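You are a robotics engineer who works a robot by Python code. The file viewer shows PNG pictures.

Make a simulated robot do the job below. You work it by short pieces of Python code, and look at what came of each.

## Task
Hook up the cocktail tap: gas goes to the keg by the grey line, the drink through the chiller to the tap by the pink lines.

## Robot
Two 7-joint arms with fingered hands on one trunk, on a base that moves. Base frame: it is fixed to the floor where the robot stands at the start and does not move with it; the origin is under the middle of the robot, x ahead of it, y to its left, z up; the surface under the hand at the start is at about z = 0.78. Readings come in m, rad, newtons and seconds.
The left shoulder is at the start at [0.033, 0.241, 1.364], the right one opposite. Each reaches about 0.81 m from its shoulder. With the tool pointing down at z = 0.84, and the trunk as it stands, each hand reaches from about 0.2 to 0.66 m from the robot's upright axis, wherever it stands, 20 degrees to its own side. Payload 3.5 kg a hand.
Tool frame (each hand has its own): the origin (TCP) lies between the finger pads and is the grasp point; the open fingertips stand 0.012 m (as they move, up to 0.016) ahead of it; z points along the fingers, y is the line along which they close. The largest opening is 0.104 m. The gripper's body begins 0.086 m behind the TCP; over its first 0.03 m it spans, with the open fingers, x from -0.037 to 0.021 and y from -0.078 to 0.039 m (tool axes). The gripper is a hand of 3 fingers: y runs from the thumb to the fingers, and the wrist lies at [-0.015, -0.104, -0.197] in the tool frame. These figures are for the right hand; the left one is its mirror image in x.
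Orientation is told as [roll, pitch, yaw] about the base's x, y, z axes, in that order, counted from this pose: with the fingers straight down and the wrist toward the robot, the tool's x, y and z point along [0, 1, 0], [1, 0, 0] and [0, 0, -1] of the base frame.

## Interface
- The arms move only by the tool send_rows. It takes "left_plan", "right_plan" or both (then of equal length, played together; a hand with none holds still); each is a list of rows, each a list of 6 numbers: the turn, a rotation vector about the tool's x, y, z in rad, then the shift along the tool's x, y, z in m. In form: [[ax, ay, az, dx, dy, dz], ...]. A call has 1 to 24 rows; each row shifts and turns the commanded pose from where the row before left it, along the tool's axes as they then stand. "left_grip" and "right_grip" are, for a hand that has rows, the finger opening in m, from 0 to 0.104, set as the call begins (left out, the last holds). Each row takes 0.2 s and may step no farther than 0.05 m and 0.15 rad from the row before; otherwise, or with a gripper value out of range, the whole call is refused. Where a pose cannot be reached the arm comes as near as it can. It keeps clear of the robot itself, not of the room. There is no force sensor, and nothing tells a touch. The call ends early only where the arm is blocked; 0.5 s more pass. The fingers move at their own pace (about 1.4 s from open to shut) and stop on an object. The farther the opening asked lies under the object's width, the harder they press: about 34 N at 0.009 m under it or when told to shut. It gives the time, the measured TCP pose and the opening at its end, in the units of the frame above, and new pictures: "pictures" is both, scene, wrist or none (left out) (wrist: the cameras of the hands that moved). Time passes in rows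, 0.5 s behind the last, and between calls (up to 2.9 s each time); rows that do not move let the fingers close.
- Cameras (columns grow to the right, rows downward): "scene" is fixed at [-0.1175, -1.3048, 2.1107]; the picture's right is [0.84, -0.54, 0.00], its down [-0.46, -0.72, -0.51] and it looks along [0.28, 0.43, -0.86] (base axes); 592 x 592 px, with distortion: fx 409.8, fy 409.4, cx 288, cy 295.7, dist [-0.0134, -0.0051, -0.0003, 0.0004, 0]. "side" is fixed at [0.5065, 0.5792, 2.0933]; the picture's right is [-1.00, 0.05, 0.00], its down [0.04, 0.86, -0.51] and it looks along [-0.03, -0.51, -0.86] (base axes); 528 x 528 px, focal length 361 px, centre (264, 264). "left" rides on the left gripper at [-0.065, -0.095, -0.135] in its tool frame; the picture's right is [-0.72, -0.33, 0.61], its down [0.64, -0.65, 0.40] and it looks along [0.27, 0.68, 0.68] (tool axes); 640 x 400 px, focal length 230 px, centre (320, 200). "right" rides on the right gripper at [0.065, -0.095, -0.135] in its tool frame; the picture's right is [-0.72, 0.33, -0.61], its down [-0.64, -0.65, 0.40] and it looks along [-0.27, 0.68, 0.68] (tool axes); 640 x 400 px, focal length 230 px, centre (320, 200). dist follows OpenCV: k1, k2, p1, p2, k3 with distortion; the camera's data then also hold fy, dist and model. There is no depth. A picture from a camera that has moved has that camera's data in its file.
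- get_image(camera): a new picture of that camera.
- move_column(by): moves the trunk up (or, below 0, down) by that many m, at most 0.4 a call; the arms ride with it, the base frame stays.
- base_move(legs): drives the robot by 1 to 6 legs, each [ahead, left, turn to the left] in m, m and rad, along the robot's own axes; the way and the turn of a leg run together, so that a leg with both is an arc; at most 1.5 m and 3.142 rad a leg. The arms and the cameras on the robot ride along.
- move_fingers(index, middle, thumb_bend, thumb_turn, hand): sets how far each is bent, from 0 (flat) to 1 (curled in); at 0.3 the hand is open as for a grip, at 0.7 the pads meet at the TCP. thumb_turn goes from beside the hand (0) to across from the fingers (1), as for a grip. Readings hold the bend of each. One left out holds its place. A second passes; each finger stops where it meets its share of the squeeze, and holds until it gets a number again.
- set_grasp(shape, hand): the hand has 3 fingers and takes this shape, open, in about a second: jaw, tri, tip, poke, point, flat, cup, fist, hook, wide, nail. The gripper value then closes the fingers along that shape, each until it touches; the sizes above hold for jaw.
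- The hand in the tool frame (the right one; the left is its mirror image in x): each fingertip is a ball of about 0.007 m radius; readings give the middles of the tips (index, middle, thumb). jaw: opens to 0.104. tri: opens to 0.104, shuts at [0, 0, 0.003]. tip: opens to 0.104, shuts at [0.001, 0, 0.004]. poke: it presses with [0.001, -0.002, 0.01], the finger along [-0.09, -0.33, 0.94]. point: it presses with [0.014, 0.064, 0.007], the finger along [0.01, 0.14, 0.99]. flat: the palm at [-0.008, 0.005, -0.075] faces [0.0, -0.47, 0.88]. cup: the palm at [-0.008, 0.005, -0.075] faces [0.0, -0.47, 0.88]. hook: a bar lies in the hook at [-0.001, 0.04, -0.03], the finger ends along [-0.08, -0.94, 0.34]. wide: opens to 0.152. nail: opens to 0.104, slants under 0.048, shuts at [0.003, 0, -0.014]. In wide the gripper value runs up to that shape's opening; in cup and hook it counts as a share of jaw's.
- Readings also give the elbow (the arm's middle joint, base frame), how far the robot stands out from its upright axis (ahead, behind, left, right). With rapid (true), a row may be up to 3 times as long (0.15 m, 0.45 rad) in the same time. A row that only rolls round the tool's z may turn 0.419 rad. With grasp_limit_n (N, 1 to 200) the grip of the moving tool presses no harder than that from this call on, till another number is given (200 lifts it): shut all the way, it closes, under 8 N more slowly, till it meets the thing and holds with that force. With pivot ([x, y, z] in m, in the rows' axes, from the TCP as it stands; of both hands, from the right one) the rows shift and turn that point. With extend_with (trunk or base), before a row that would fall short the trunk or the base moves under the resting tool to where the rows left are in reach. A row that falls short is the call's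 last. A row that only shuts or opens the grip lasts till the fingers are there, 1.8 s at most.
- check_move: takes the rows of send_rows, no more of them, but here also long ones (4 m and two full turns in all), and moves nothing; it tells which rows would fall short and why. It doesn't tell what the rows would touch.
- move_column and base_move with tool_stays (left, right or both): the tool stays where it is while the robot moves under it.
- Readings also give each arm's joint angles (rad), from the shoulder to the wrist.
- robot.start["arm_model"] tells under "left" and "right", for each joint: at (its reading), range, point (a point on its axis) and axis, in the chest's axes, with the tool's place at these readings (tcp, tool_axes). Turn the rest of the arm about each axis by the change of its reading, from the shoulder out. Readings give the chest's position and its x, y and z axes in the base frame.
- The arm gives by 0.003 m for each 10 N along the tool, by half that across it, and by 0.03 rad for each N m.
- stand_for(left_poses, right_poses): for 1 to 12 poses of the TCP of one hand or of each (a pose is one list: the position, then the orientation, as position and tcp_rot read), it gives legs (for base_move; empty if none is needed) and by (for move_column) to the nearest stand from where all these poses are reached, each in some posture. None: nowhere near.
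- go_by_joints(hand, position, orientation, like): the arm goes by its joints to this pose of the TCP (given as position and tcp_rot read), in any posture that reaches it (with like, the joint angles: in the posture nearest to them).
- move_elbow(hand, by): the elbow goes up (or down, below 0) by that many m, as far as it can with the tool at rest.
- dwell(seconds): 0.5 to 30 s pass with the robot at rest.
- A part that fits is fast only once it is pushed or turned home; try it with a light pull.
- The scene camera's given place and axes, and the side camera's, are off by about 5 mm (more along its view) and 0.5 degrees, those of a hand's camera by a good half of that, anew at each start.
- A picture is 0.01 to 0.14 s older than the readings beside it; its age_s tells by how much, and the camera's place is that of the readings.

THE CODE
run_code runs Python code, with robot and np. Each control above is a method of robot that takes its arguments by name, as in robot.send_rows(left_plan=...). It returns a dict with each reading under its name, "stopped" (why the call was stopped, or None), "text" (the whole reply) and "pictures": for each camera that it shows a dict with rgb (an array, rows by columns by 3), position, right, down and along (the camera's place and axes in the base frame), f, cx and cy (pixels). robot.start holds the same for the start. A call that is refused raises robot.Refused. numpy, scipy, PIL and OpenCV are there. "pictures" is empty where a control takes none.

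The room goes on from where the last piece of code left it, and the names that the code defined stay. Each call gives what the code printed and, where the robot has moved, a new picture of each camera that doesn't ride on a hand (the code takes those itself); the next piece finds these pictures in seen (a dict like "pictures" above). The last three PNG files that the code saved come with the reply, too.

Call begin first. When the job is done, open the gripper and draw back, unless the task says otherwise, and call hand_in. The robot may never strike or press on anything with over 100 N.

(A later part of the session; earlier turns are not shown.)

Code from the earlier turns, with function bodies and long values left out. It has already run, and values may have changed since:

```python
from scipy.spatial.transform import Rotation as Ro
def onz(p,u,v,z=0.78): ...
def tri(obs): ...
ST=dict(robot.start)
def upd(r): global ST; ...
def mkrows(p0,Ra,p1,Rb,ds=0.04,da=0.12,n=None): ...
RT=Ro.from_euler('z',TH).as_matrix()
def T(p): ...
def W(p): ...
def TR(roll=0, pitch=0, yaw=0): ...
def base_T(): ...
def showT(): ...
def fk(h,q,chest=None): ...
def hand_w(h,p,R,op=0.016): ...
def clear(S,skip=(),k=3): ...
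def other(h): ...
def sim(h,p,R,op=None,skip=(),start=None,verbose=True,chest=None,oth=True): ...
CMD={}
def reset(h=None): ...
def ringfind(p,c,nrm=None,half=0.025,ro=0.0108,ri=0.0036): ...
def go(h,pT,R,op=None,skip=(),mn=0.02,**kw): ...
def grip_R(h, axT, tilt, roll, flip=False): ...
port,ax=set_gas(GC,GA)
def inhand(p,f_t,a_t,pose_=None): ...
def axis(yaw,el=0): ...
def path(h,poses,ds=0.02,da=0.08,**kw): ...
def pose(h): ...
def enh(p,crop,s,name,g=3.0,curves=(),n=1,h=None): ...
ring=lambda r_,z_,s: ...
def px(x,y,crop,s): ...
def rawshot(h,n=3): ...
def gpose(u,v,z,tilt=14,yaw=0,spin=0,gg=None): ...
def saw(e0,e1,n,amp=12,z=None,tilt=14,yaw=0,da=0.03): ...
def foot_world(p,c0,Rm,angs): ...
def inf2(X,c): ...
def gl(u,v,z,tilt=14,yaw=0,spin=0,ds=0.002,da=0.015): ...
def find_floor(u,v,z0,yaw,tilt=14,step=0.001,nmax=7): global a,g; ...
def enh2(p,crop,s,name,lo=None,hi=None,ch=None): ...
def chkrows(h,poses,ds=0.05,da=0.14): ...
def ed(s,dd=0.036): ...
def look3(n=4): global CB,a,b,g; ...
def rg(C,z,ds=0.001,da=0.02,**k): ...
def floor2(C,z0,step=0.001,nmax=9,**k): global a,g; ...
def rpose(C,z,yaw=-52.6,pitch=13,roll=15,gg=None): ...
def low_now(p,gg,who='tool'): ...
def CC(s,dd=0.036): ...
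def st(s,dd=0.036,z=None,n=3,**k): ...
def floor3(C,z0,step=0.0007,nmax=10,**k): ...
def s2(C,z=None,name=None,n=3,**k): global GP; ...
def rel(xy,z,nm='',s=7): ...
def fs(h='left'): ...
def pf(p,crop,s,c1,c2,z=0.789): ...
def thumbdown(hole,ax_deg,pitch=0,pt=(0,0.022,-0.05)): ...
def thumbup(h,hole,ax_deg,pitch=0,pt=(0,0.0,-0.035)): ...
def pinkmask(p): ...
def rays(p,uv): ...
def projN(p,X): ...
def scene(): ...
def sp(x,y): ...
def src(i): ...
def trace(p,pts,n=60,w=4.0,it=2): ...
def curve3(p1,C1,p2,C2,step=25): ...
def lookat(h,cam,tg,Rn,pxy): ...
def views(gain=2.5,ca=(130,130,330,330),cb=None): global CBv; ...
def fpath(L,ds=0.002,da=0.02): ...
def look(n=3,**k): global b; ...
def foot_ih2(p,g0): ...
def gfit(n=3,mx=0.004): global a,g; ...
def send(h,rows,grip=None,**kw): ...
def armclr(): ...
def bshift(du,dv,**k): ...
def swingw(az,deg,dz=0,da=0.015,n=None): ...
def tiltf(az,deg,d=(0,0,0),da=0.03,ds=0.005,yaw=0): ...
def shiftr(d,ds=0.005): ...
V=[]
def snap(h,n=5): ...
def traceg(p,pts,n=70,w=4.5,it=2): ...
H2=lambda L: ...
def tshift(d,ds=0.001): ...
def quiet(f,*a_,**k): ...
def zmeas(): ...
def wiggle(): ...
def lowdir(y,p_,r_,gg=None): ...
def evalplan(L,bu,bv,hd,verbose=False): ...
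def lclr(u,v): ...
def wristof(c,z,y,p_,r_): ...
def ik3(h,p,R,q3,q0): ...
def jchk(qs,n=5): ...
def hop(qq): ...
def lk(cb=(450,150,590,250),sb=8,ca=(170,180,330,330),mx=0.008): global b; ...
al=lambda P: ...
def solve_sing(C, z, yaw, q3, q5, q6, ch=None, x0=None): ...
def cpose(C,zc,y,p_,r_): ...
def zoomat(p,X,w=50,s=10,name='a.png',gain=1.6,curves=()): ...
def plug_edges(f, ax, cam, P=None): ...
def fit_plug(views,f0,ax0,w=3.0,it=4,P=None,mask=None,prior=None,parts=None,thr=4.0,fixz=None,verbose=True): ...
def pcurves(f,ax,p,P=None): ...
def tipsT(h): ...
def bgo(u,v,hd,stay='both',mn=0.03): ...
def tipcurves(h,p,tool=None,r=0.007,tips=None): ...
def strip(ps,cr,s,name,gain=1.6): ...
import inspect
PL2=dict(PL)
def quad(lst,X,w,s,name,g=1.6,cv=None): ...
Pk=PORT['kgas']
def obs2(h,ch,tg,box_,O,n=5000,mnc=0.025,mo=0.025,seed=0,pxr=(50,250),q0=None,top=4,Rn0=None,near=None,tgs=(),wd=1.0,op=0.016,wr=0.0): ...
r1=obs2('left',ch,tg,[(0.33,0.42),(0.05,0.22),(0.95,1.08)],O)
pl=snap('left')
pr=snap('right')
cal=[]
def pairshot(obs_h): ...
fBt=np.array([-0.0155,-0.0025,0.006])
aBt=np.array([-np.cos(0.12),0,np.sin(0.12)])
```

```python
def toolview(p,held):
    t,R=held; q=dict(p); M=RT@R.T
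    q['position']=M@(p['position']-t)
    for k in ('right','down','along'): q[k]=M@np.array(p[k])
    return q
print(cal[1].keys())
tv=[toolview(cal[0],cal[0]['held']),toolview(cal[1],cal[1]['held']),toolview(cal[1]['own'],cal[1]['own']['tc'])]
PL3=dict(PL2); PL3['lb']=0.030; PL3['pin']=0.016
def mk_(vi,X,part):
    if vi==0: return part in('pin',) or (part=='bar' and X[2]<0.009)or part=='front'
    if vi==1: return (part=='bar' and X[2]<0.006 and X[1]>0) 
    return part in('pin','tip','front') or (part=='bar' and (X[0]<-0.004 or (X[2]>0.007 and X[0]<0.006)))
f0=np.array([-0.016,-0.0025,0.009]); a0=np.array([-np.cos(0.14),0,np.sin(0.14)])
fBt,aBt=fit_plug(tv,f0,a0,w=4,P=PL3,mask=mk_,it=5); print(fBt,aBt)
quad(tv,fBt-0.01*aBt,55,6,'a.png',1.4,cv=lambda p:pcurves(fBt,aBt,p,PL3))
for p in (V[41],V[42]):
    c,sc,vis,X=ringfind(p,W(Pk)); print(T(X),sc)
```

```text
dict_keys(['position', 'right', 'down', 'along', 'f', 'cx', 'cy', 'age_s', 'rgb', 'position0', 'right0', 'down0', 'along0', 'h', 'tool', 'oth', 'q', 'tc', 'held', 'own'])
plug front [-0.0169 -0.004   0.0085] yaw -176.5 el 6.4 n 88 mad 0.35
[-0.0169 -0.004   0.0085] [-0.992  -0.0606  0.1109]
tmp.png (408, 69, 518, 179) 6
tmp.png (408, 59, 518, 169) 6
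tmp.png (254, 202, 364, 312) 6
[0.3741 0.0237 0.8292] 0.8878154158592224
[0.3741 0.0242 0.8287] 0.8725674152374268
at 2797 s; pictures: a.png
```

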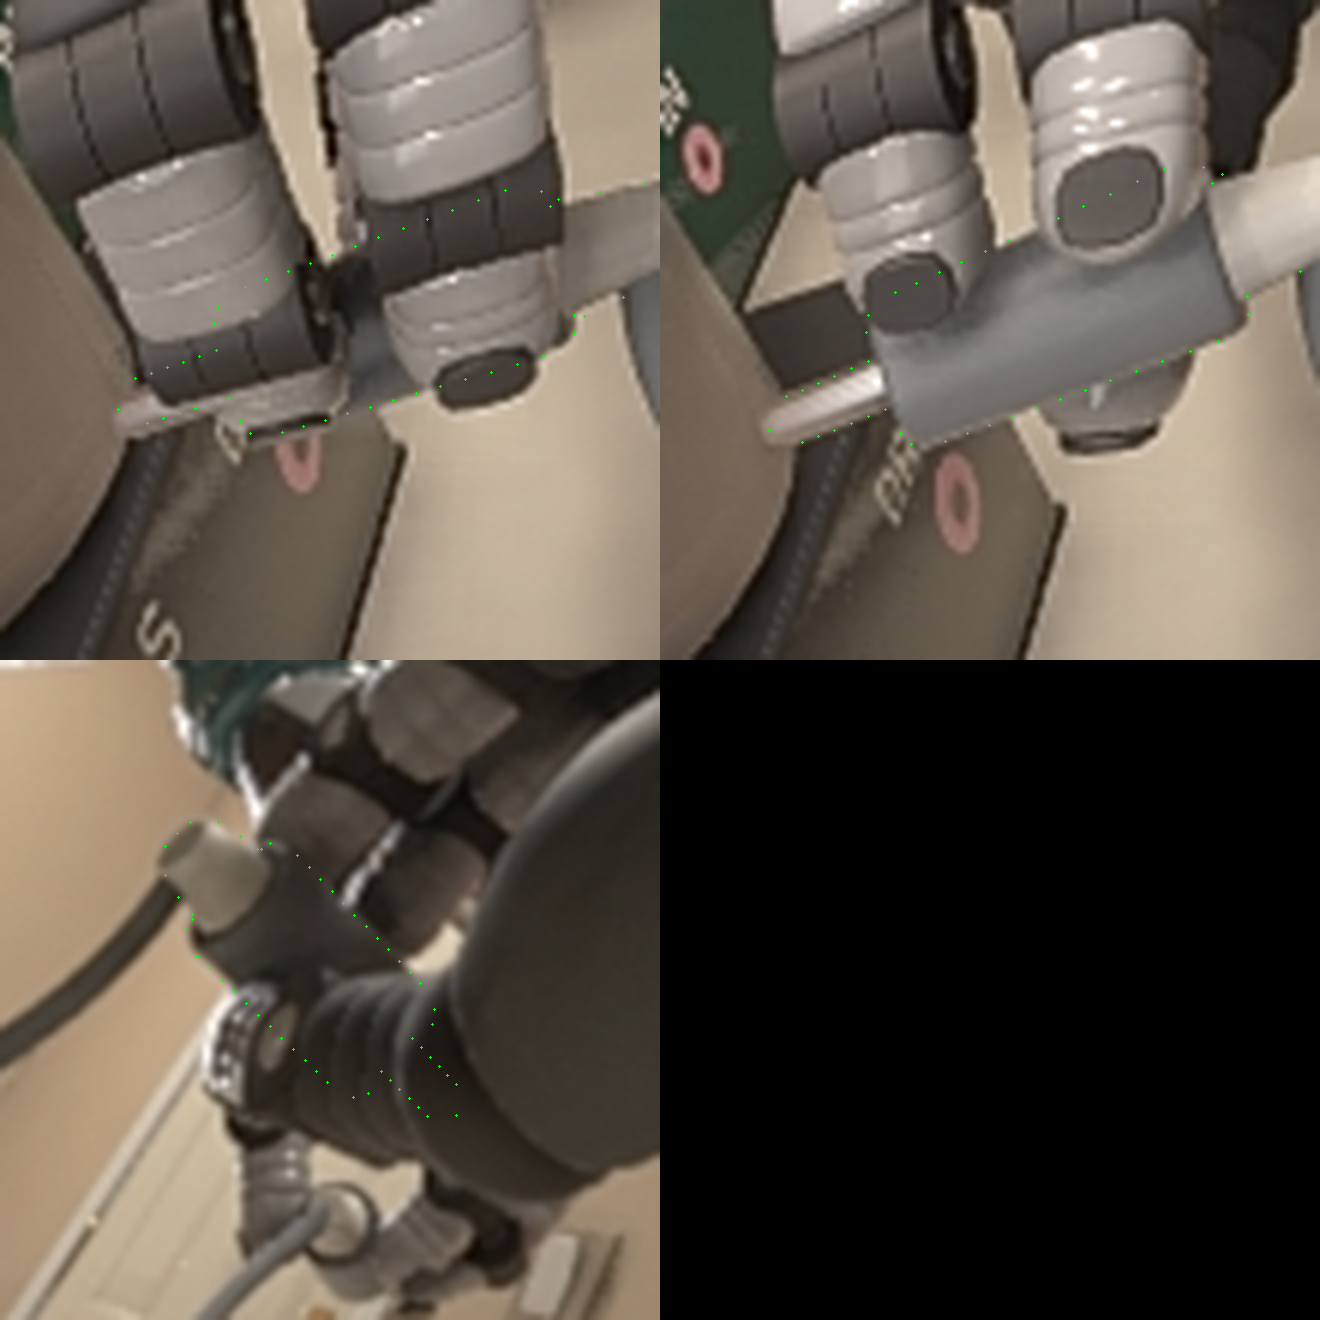

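```python
def pose_for(front,axw,f_t,a_t,Rn):
    a=Rn@a_t; w=W(np.array(axw,float)); cr=np.cross(a,w); an=np.arctan2(np.linalg.norm(cr),a@w)
    R=Ro.from_rotvec(cr/max(np.linalg.norm(cr),1e-9)*an).as_matrix()@Rn
    return np.array(front)-T(R@f_t),R
def both(pl_,pr_,ds=0.03,da=0.12):
    rows={}
    for h,poses in (('left',pl_),('right',pr_)):
        r=[]; p0,Ra,_=CMD[h]
        for pT_,R_ in poses: r+=mkrows(p0,Ra,W(np.array(pT_)),R_,ds,da); p0,Ra=W(np.array(pT_)),R_
        rows[h]=(r,p0,Ra)
    n=max(len(rows[h][0]) for h in rows); L={h:rows[h][0]+[[0]*6]*(n-len(rows[h][0])) for h in rows}
    for i in range(0,n,24):
        r=upd(robot.send_rows(left_plan=L['left'][i:i+24],right_plan=L['right'][i:i+24]))
        if r['stopped'] or 'short' in r['text']: print('STOPPED',r['stopped'],r['text'][:300]); reset(); return r
    for h in rows:
        CMD[h][0]=rows[h][1].copy(); CMD[h][1]=rows[h][2].copy(); print(h,T(pose(h)[0]),'err',(T(pose(h)[0]-CMD[h][0])*1000).round(1),'open',ST[h+'_opening'])
    return r
def simpath(h,poses,op=None,oth=True):
    st_=(*pose(h),np.array(ST[h+'_joint angles'])); out=[]
    for pT_,R_ in poses:
        E,c,po,q=sim(h,W(np.array(pT_)),R_,op=op,start=st_,oth=oth); st_=(W(np.array(pT_)),R_,q); out.append((E,c,po))
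    return max(o[0] for o in out),min(o[1] for o in out),min(o[2] for o in out)
Pk=np.array([0.3741,0.0238,0.829]); fBt=fBt+[0,0,0.0005]; aBt=aBt+[0,0,0.02]; aBt/=np.linalg.norm(aBt)
pk,Rk=pose_for(Pk-[0.024,0,0],axis(0),fBt,aBt,grip_R('right',axis(0),7,32))
PR=[([0.29,0.0,0.90],Rk),([0.315,0.01,0.845],Rk),(pk,Rk)]
PLf=[([0.45,0.155,0.93],r1[0][1]),(r1[0][0],r1[0][1])]
print(simpath('right',PR),simpath('left',PLf,oth=False))
pk2,_=pose_for(Pk,axis(0),fBt,aBt,Rk); print(clear(hand_w('right',W(pk2),Rk,0.016),k=4))
```

```text
sim right ikerr 0.0000 [(0.0463, 'h:bottle'), (0.058, 'h:keg'), (0.0604, 'a:keg'), (0.0667, 'a:kegb')] other 0.107 q [ 0.4   0.54 -0.69  1.77  1.65 -0.93 -1.32]
sim right ikerr 0.0000 [(0.0307, 'h:bottle'), (0.0407, 'h:kegb'), (0.0413, 'h:keg'), (0.0472, 'a:kegb')] other 0.133 q [ 0.43  0.41 -0.7   1.48  1.7  -0.96 -1.55]
sim right ikerr 0.0000 [(0.0186, 'h:bottle'), (0.0233, 'h:keg'), (0.0238, 'h:kegb'), (0.0281, 'a:kegb')] other 0.126 q [ 0.47  0.34 -0.71  1.36  1.71 -0.97 -1.59]
sim left ikerr 0.0000 [(0.0437, 'h:keg'), (0.0561, 'h:g1'), (0.0767, 'h:kegn'), (0.0829, 'a:keg')] other 9.000 q [ 0.8   0.46 -0.82  1.74  0.49 -1.39  0.18]
sim left ikerr 0.0000 [(0.0333, 'h:keg'), (0.035, 'h:kegb'), (0.0449, 'h:table'), (0.0459, 'h:g1')] other 9.000 q [ 0.74  0.36 -0.88  1.44  0.4  -1.11  0.14]
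(np.float64(2.7232573965853743e-05), 0.0186, 0.10689258720441551) (np.float64(2.043376532103067e-05), 0.0333, 9)
[(-0.0007, 'keg'), (0.0001, 'kegb'), (0.0255, 'bottle'), (0.0323, 'kegn')]
at 2797 s; pictures: none, as the robot has not moved
```

```python
both(PLf,PR,ds=0.025,da=0.12)
o1=pairshot('left')
f,a=inhand(o1,fBt,aBt,o1['held']); print(f,a)
cr=zoomat(o1,Pk-[0.012,0,0],45,10,'a.png',1.5,pcurves(f,a,o1,PL3)+[[W(Pk+[0,0.0108*np.cos(t),0.0108*np.sin(t)]) for t in np.linspace(0,6.28,24)]+[W(Pk)]])
strip([cal[1]['own'],o1['own']],(272,206,352,286),7,'b.png'); enh(o1,(0,0,640,400),2,'c.png',g=1.4)
```

```text
left [0.4712 0.1434 0.8394] err [ 2.  -0.   1.1] open 0.0104
right [0.3325 0.0216 0.8376] err [ 0.5 -1.1  1.3] open 0.0078
45 left [0.3464 0.114  0.9644]
[0.3503 0.0223 0.831 ] [1.     0.0064 0.0054]
a.png (527, 9, 617, 99) 10
at 2801 s; pictures: scene, side, a.png, b.png, c.png
```

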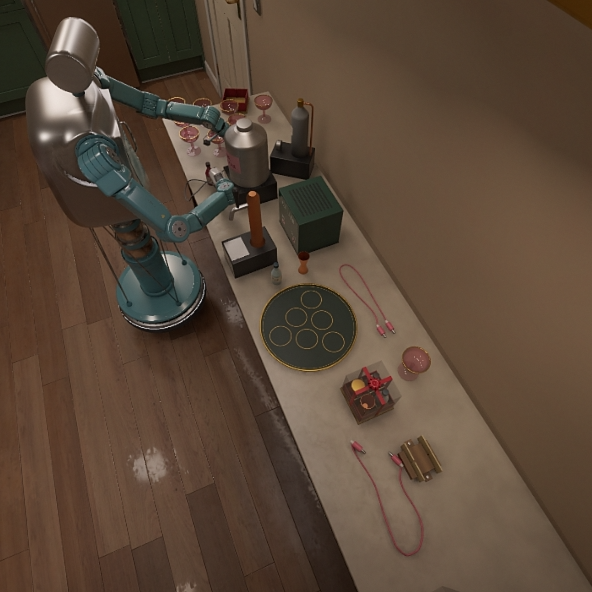

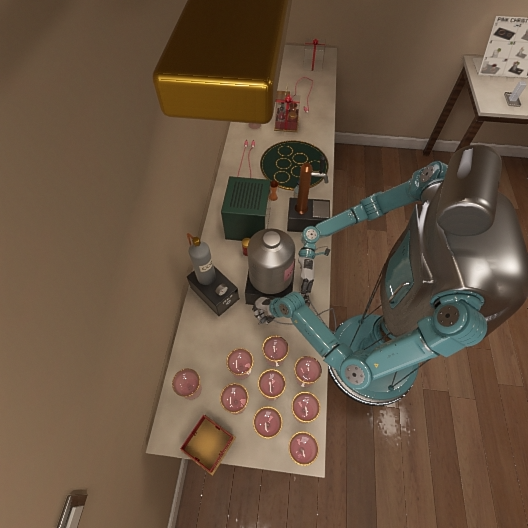

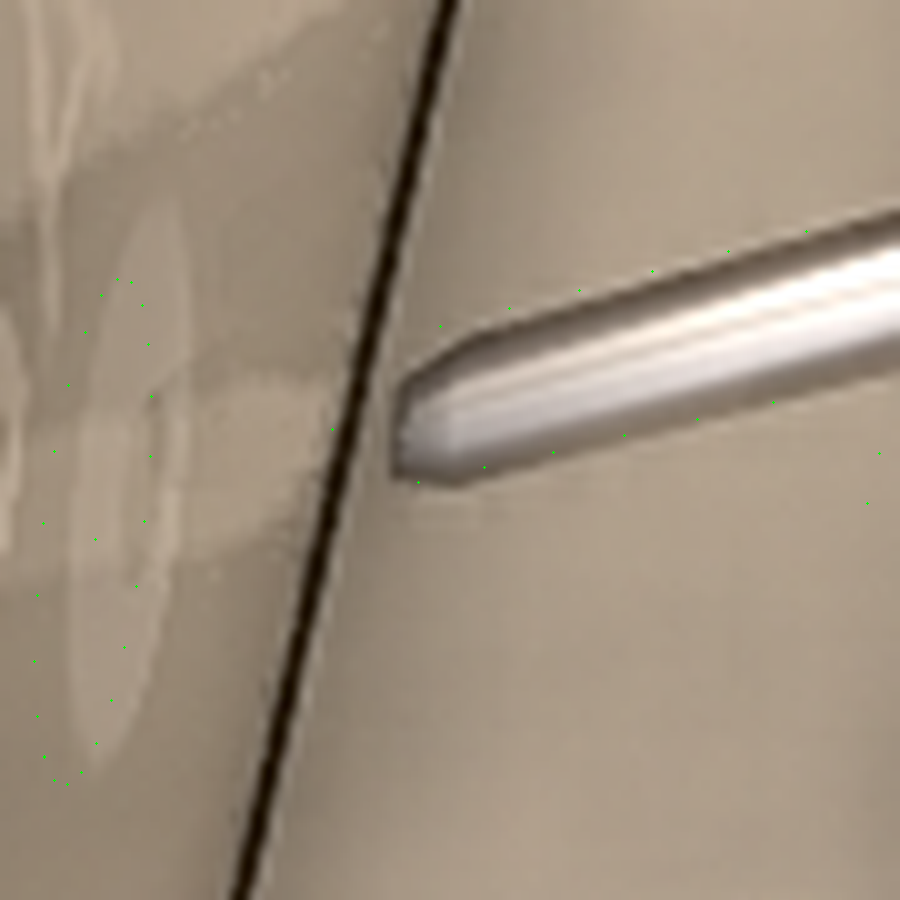

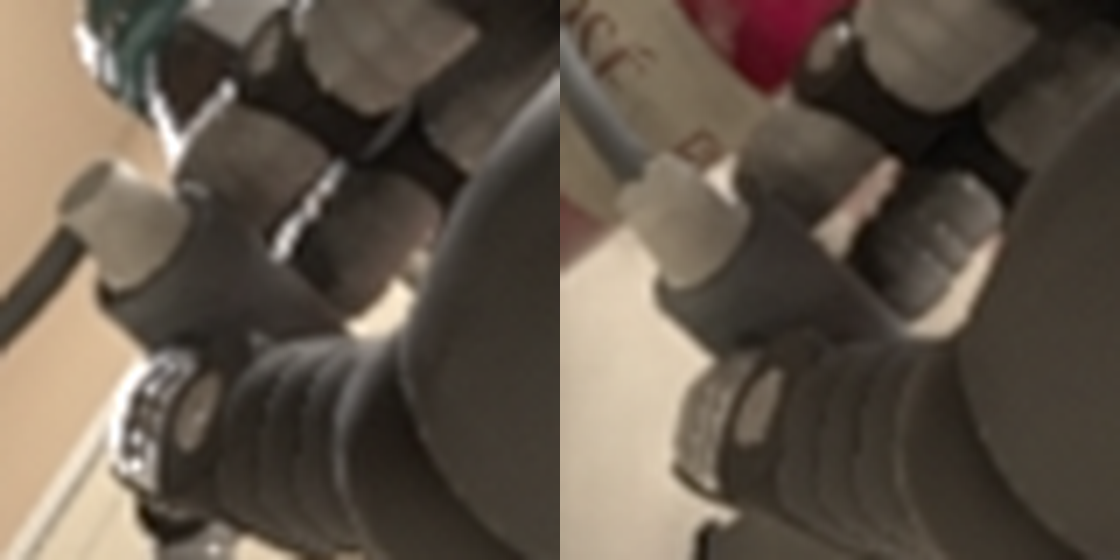

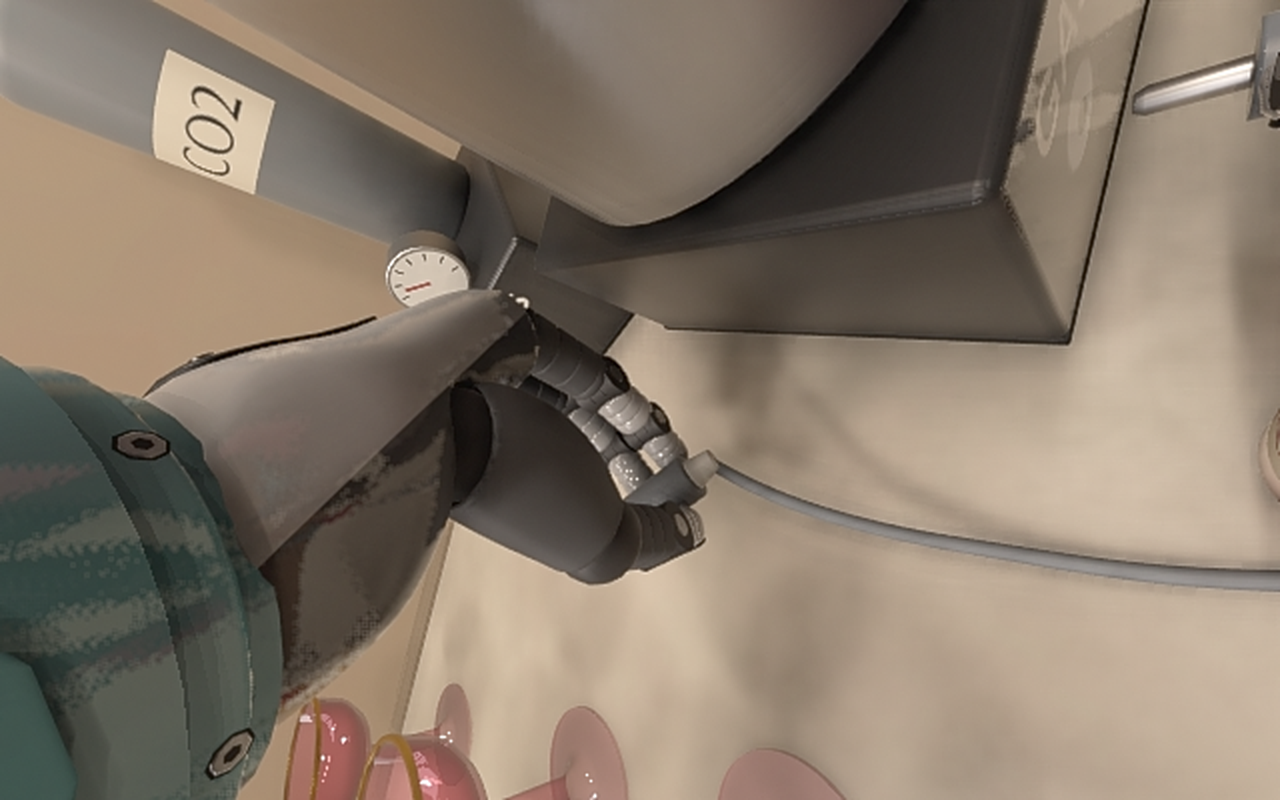

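```python
def nudge(h,d,ds=0.004,R=None,**kw):
    return path(h,[(T(CMD[h][0])+np.array(d),CMD[h][1] if R is None else R)],ds=ds,**kw)
nudge('right',[0.012,-0.0005,-0.0003],ds=0.003)
o2=pairshot('left'); f,a=inhand(o2,fBt,aBt,o2['held']); print(f,a); fs('right')
enh(o2,cr,10,'a.png',g=1.5); strip([o1['own'],o2['own']],(272,206,352,286),7,'b.png')
```

```text
right T [0.3415 0.0219 0.8339] err mm [-2.4 -0.3 -2.1] rot [-4. -4.  8.] q [0.527, 0.344, -0.756, 1.309, 1.761, -0.958, -1.621]
46 left [0.3462 0.1141 0.9645]
[0.3598 0.024  0.8274] [1.     0.0081 0.0029]
tri 0.0078 [0.65, 0.66, 0.66, 1.0] [[0.009, 0.0115, 0.005], [-0.0083, 0.0118, 0.005], [0.0012, -0.0165, 0.0045]]
at 2802 s; pictures: scene, side, a.png, b.png
```

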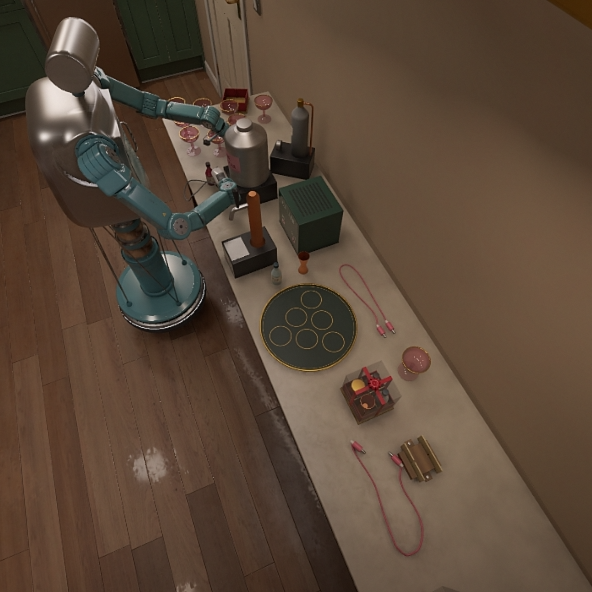

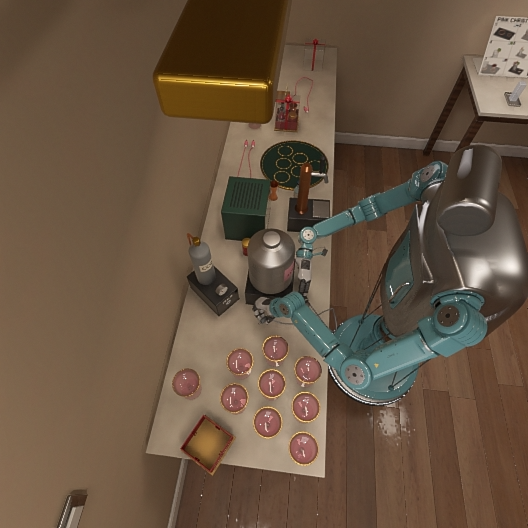

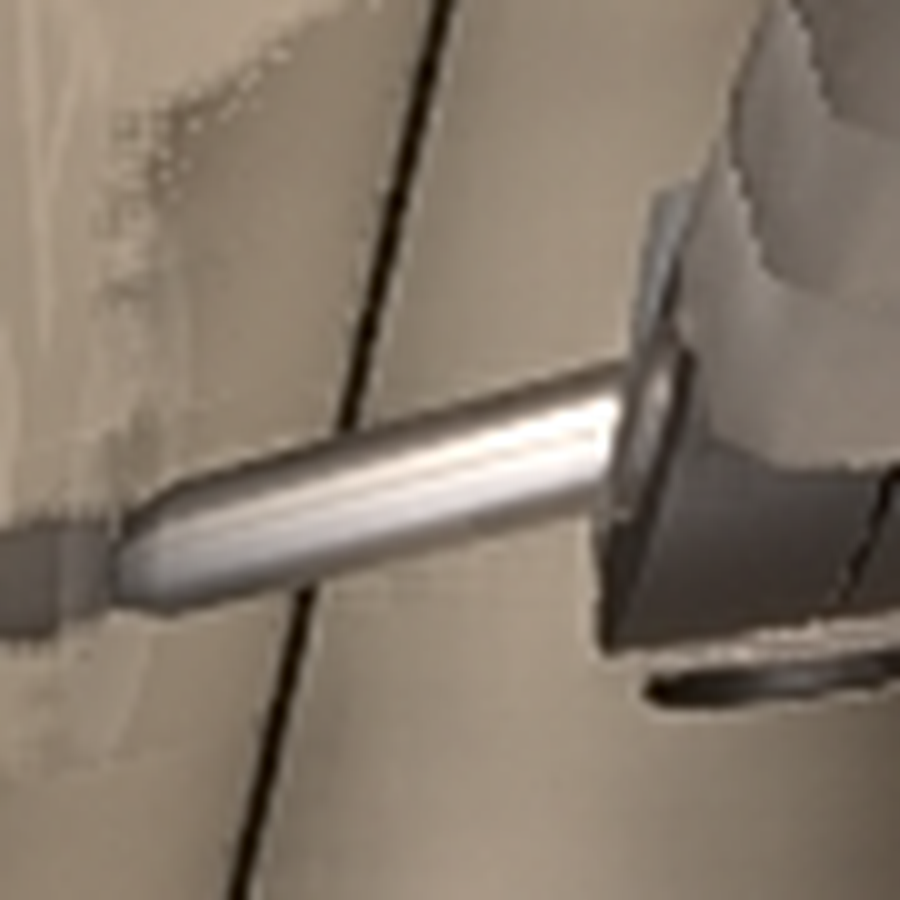

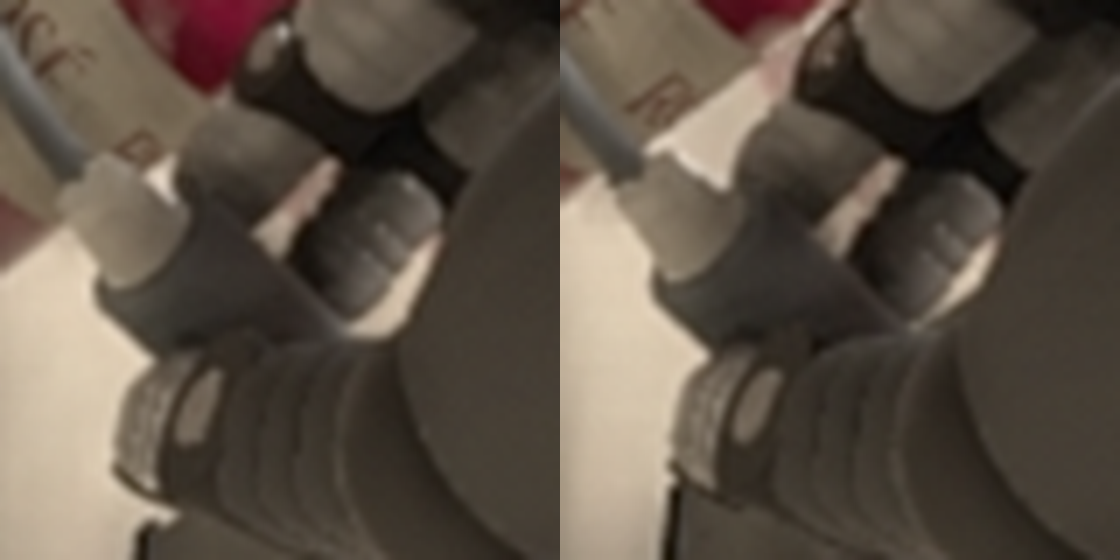

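```python
obs=[(V[41],*ringfind(V[41],W(Pk))[0]),(V[42],*ringfind(V[42],W(Pk))[0]),(o1,*px(132,480,cr,10))]
X,r_=tri(obs); print(T(X),r_)
X,r_=tri(obs[:2]); print(T(X),r_)
X,r_=tri(obs[1:]); print(T(X),r_)
```

```text
[0.3733 0.0229 0.8298] [array([ 0.6, -0.6]), array([0.4, 0. ]), array([-1.2,  2.7])]
[0.3739 0.0236 0.8292] [array([0.2, 0.1]), array([0.2, 0. ])]
[0.3727 0.0222 0.8301] [array([0.3, 0.2]), array([0.8, 0.4])]
at 2802 s; pictures: none, as the robot has not moved
```

```python
p0=T(CMD['right'][0]); Rr=CMD['right'][1]
path('right',[(p0+[-0.009,0,0.001],Rr),(p0+[-0.009,-0.0022,0.0036],Rr),(p0+[-0.002,-0.0022,0.0036],Rr)],ds=0.0035)
o3=pairshot('left'); f,a=inhand(o3,fBt,aBt,o3['held']); print(f,a); fs('right')
enh(o3,cr,10,'a.png',g=1.5,curves=[[W([0.3727,0.0222+0.0108*np.cos(t),0.8301+0.0108*np.sin(t)]) for t in np.linspace(0,6.28,24)]+[W([0.3727,0.0222,0.8301])]]); strip([o1['own'],o3['own']],(272,206,352,286),7,'b.png')
```

```text
right T [0.3398 0.021  0.8382] err mm [-2.2  1.  -1.4] rot [-4. -4.  8.] q [0.524, 0.356, -0.752, 1.333, 1.756, -0.958, -1.607]
47 left [0.3464 0.1141 0.9644]
[0.3587 0.0217 0.8313] [1.     0.0068 0.0039]
tri 0.0085 [0.65, 0.66, 0.66, 1.0] [[0.009, 0.0115, 0.005], [-0.0083, 0.0118, 0.005], [0.0001, -0.0169, 0.0047]]
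at 2804 s; pictures: scene, side, a.png, b.png
```

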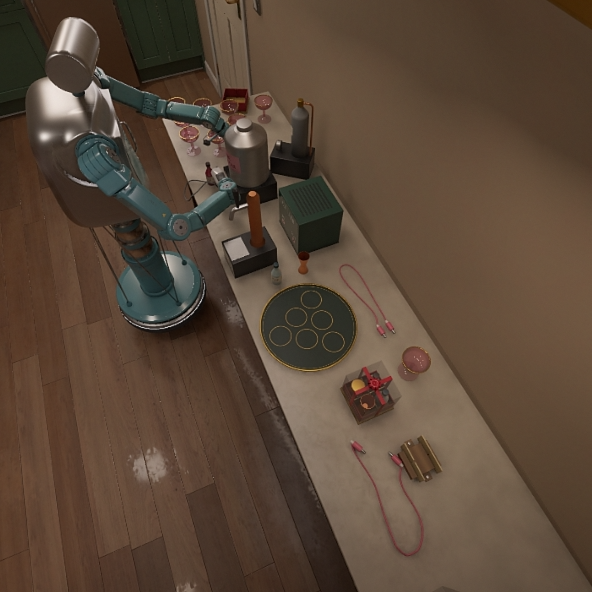

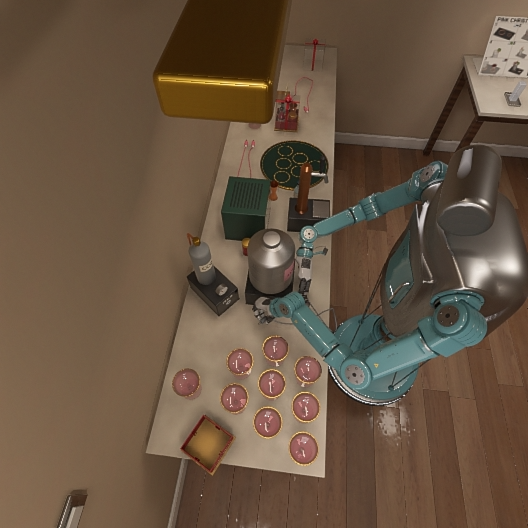

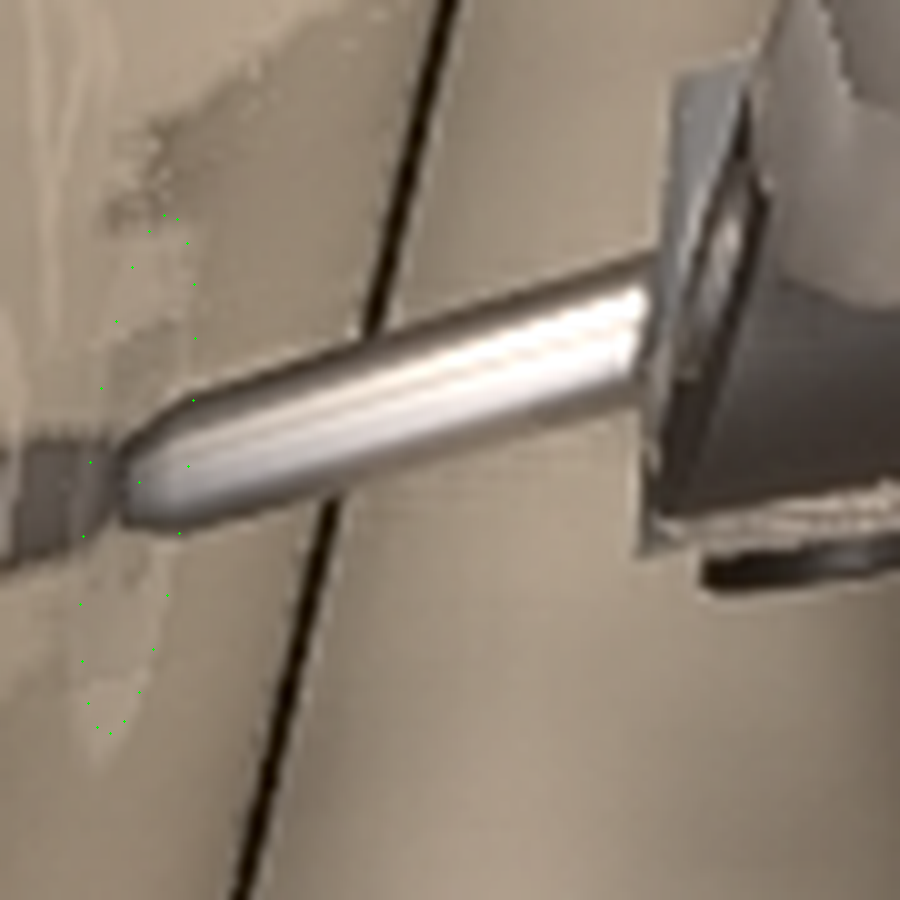

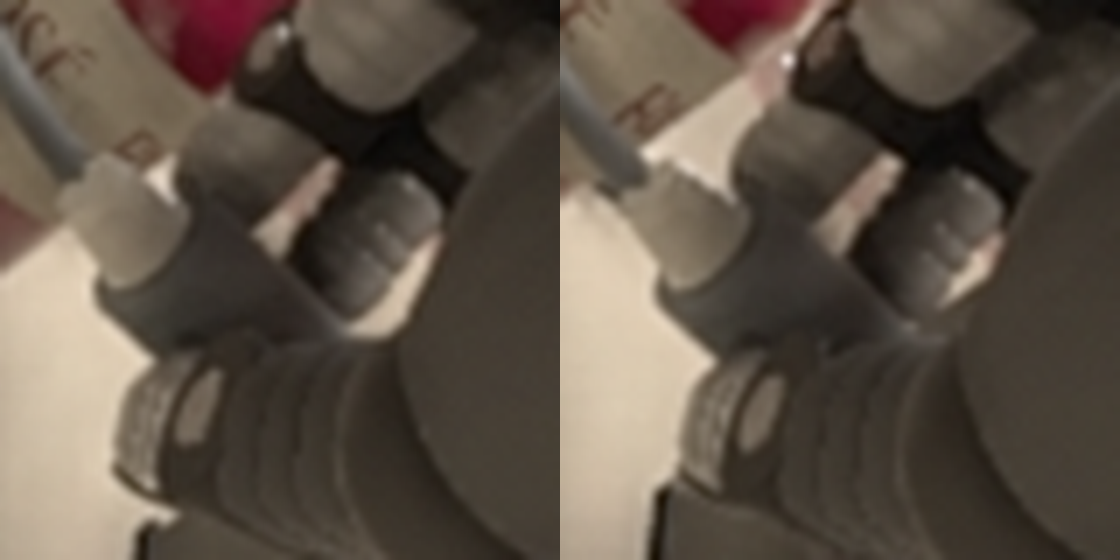

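```python
nudge('right',[0.006,0,0],ds=0.002)
o4=pairshot('left'); f,a=inhand(o4,fBt,aBt,o4['held']); print(f,a); fs('right')
enh(o4,cr,10,'a.png',g=1.5); strip([o1['own'],o4['own']],(272,206,352,286),7,'b.png')
```

```text
right T [0.3476 0.0185 0.8395] err mm [-0.3 -1.5 -0.1] rot [-4. -5.  7.] q [0.541, 0.342, -0.747, 1.299, 1.761, -0.97, -1.62]
48 left [0.3466 0.1141 0.9642]
[0.3662 0.0204 0.8317] [1.     0.0061 0.0049]
tri 0.0 [0.7, 0.71, 0.7, 1.0] [[0.0087, 0.0042, 0.0046], [-0.01, 0.004, 0.004], [-0.0003, -0.007, 0.0026]]
at 2806 s; pictures: scene, side, a.png, b.png
```

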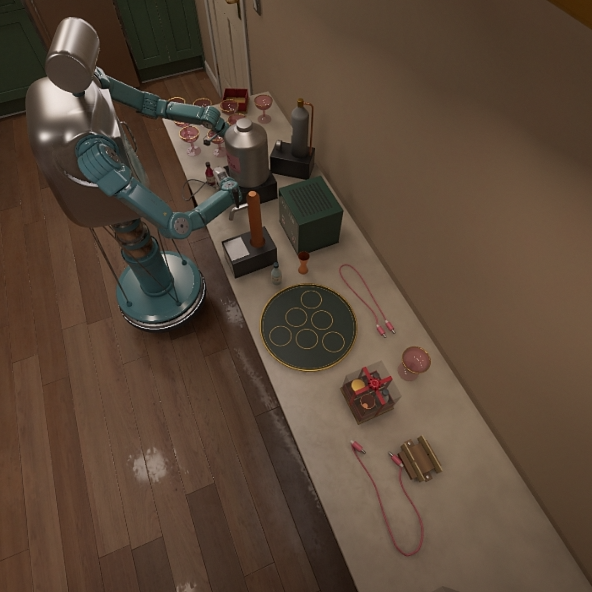

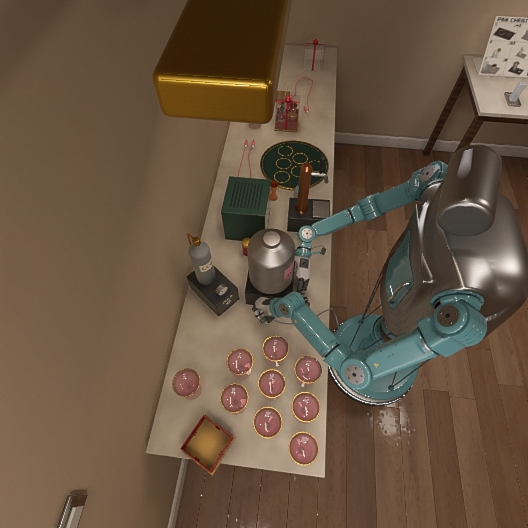

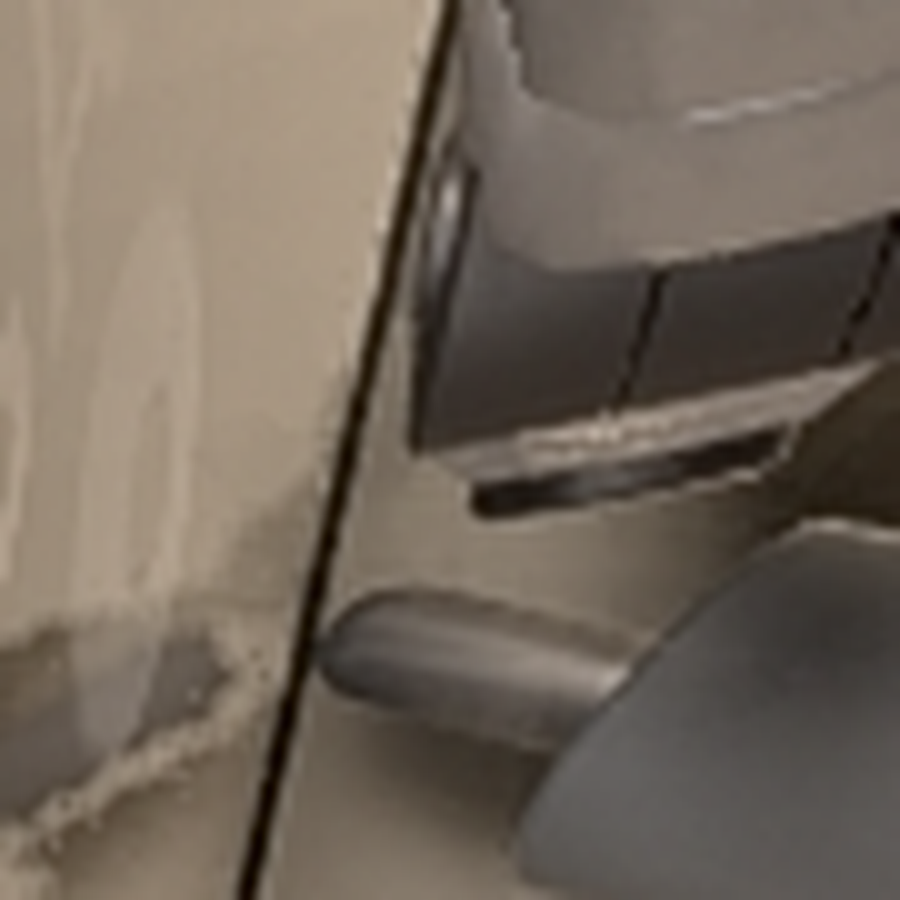

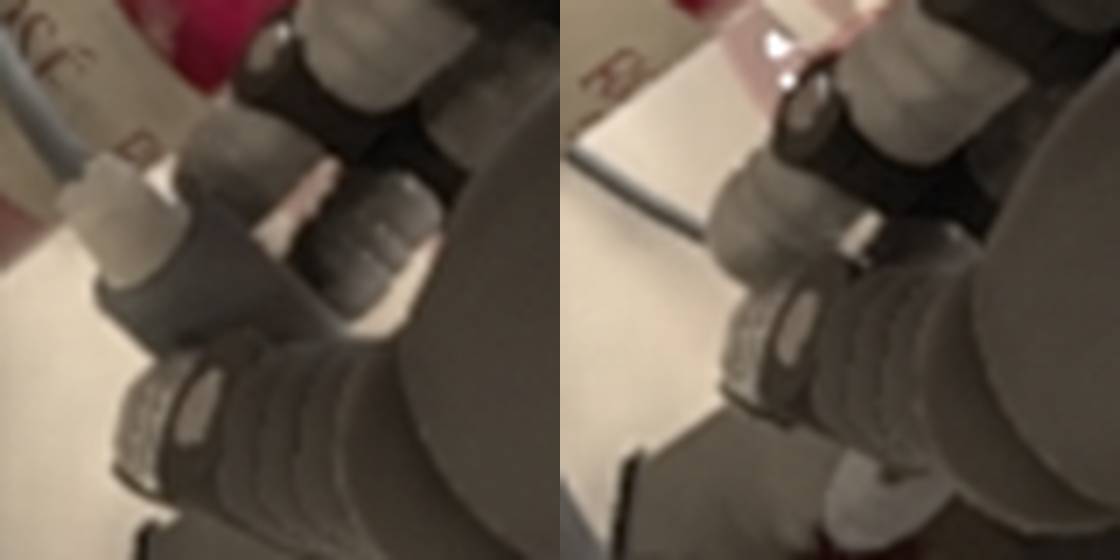

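```python
p0=T(CMD['right'][0]); Rr=CMD['right'][1]
path('right',[(p0+[-0.02,-0.005,0.005],Rr),(p0+[-0.05,-0.06,0.04],Rr)],ds=0.01)
pr=snap('right'); pl=snap('left'); fs('left')
enh(pr,(0,0,640,400),2,'a.png',g=1.6); enh(pl,(320,0,640,260),4,'b.png',g=1.5); zoomat(pr,[0.373,0.0225,0.83],25,16,'c.png',1.8)
```

```text
right T [ 0.2969 -0.0402  0.8795] err mm [-1.  -0.2 -0.1] rot [-4. -4.  8.] q [0.4, 0.609, -0.686, 1.672, 1.808, -0.956, -1.494]
49 right [ 0.2199 -0.1974  0.9363]
50 left [0.3466 0.1141 0.9642]
tri 0.0104 [0.65, 0.66, 0.64, 1.0] [[-0.009, 0.012, 0.0051], [0.0086, 0.0111, 0.0055], [-0.001, -0.0172, 0.0032]]
c.png (291, 258, 341, 308) 16
at 2810 s; pictures: scene, side, a.png, b.png, c.png
```

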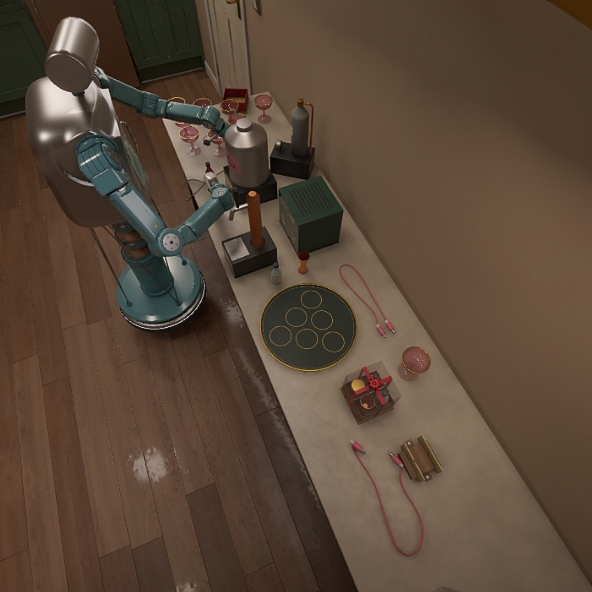

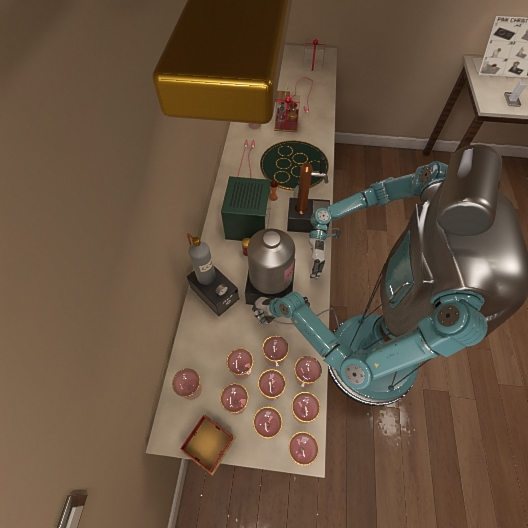

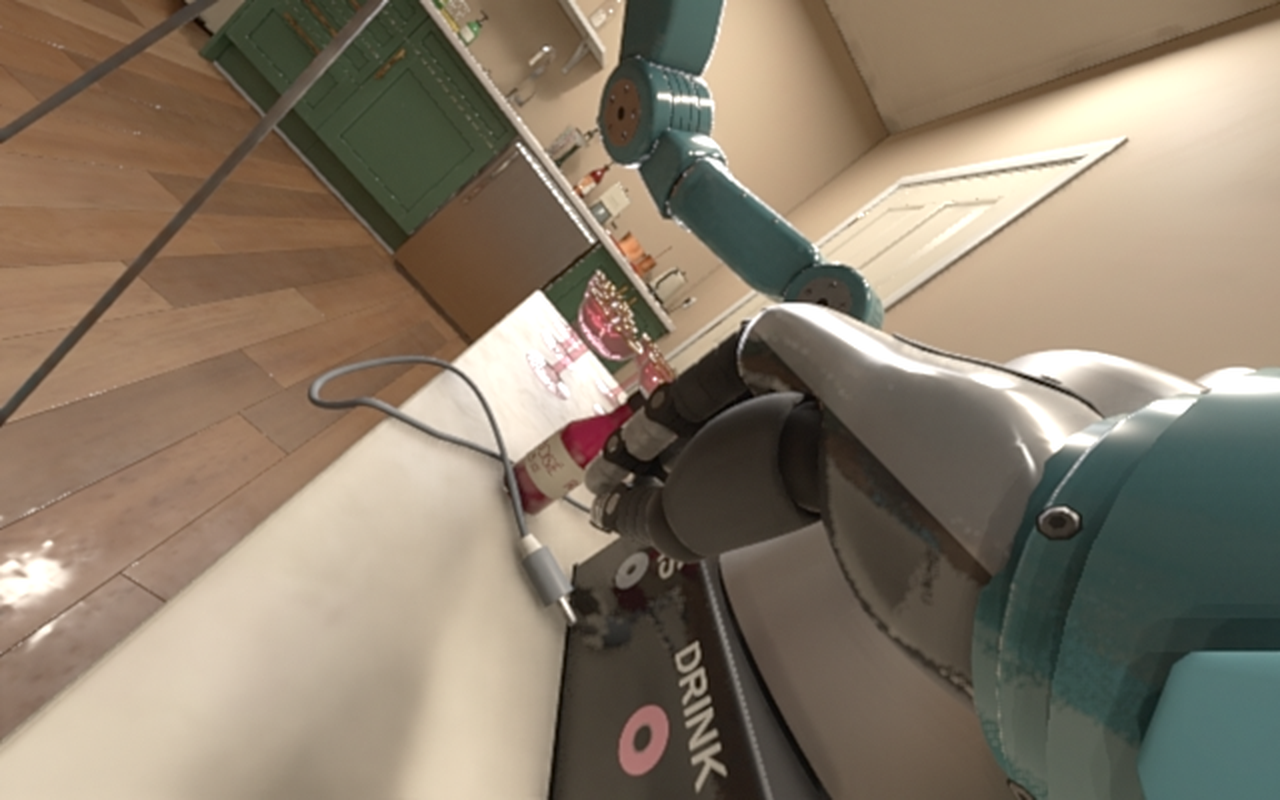

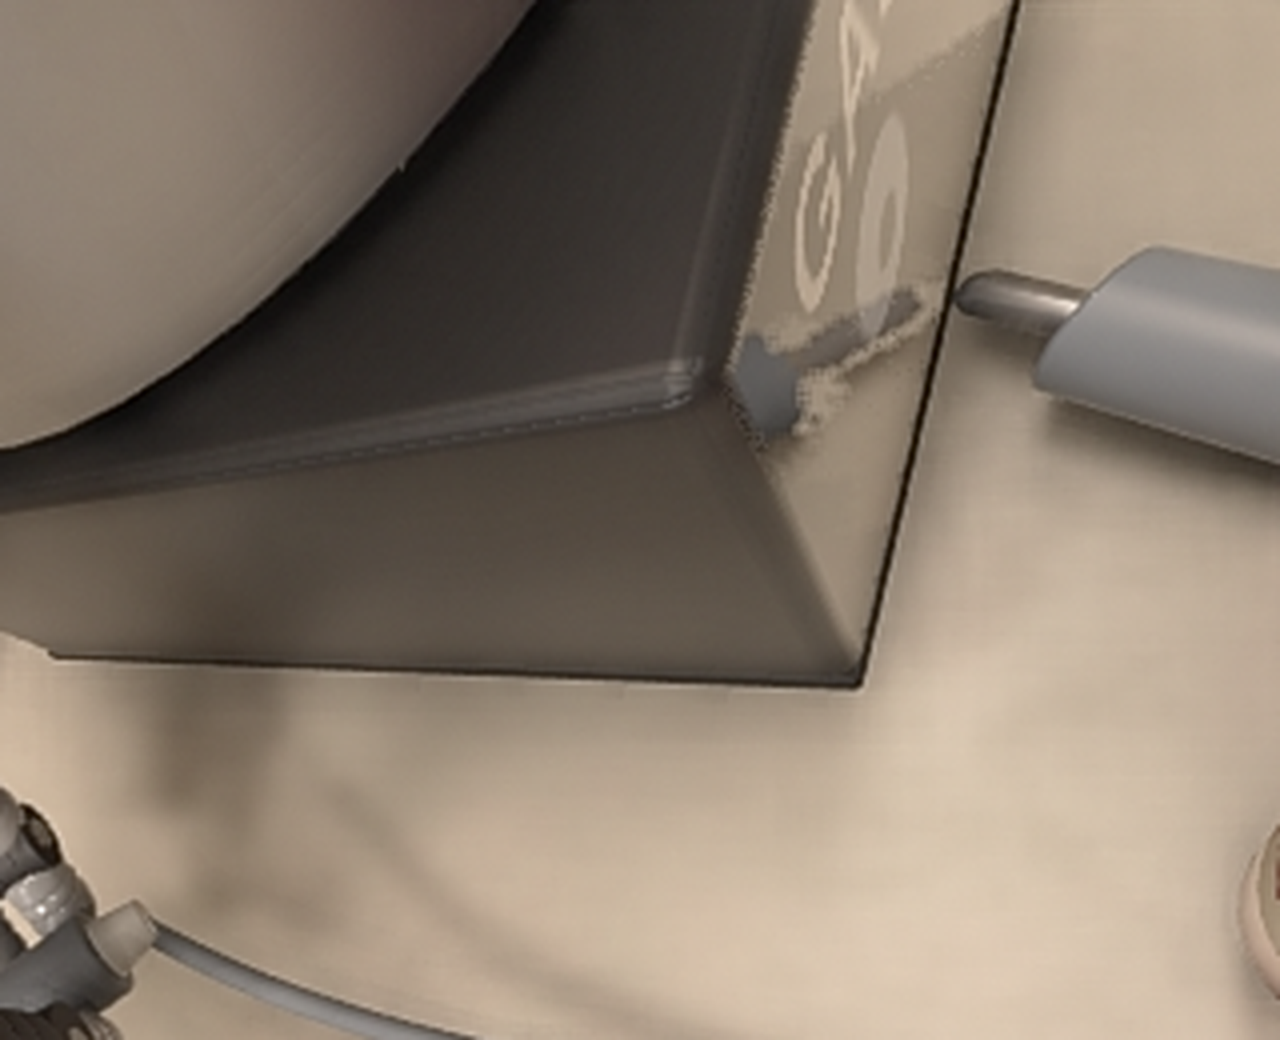

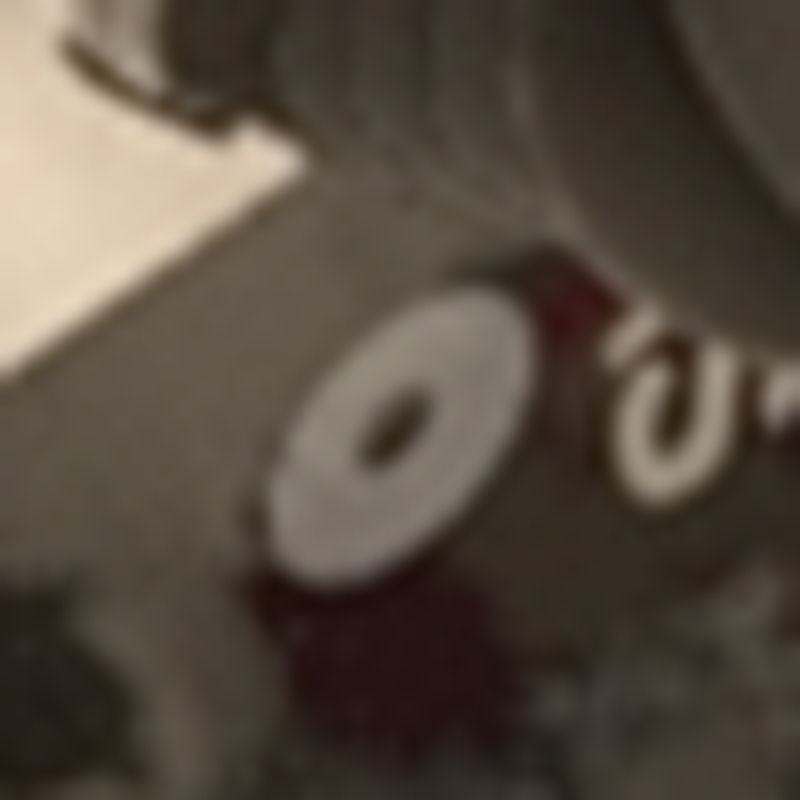

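```python
PL3['pin']=0.0148; PL3['rp']=0.0026
tip=tri([(V[49],*px(574,622,(0,0),2)),(V[50],*px(958,297,(320,0),4))]); print(T(tip[0]),tip[1])
bo=T(onz(V[49],*px(527,538,(0,0),2),0.789)); print(bo)
t0=T(onz(V[49],*px(574,622,(0,0),2),0.789)); a0=(t0-bo)/np.linalg.norm(t0-bo)
fB,aB=fit_flat([V[49],V[50]],t0-0.0148*a0,a0,w=4,P=PL3,fixz=0.789)
quad([V[49],V[50]],fB-0.01*aB,45,7,'a.png',cv=lambda p:pcurves(fB,aB,p,PL3))
for tl in (0,8,16):
    for dy in (0,10,20):
        R_=grip_R('right',axis(np.degrees(np.arctan2(aB[1],aB[0]))+dy),tl,2); p_=fB-0.018*aB-T(R_@[0,-0.001,0.004])
        print(tl,dy,clear(hand_w('right',W(p_),R_,0.026),skip=('table','apron')))
```

```text
[0.3707 0.0075 0.788 ] [array([0.2, 0.2]), array([0.4, 0.2])]
[0.3232 0.0354 0.789 ]
plug front [0.3568 0.0146 0.7879] yaw -32.0 el 0.0 n 81 mad 0.25
tmp.png (229, 246, 319, 336) 7
tmp.png (571, 40, 661, 130) 7
0 0 [(-0.0103, 'kegb'), (0.0103, 'keg'), (0.0165, 'bottle')]
0 10 [(-0.0051, 'kegb'), (0.0087, 'keg'), (0.0116, 'bottle')]
0 20 [(-0.0009, 'kegb'), (0.0029, 'keg'), (0.0055, 'bottle')]
8 0 [(-0.0059, 'kegb'), (0.0055, 'bottle'), (0.024, 'keg')]
8 10 [(-0.0003, 'kegb'), (0.0031, 'bottle'), (0.0249, 'keg')]
8 20 [(0.0006, 'bottle'), (0.006, 'kegb'), (0.0216, 'keg')]
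16 0 [(-0.0047, 'bottle'), (-0.0013, 'kegb'), (0.0287, 'keg')]
16 10 [(-0.0051, 'bottle'), (0.0042, 'kegb'), (0.0325, 'keg')]
16 20 [(-0.0047, 'bottle'), (0.0092, 'kegb'), (0.0366, 'keg')]
at 2810 s; pictures: a.png
```

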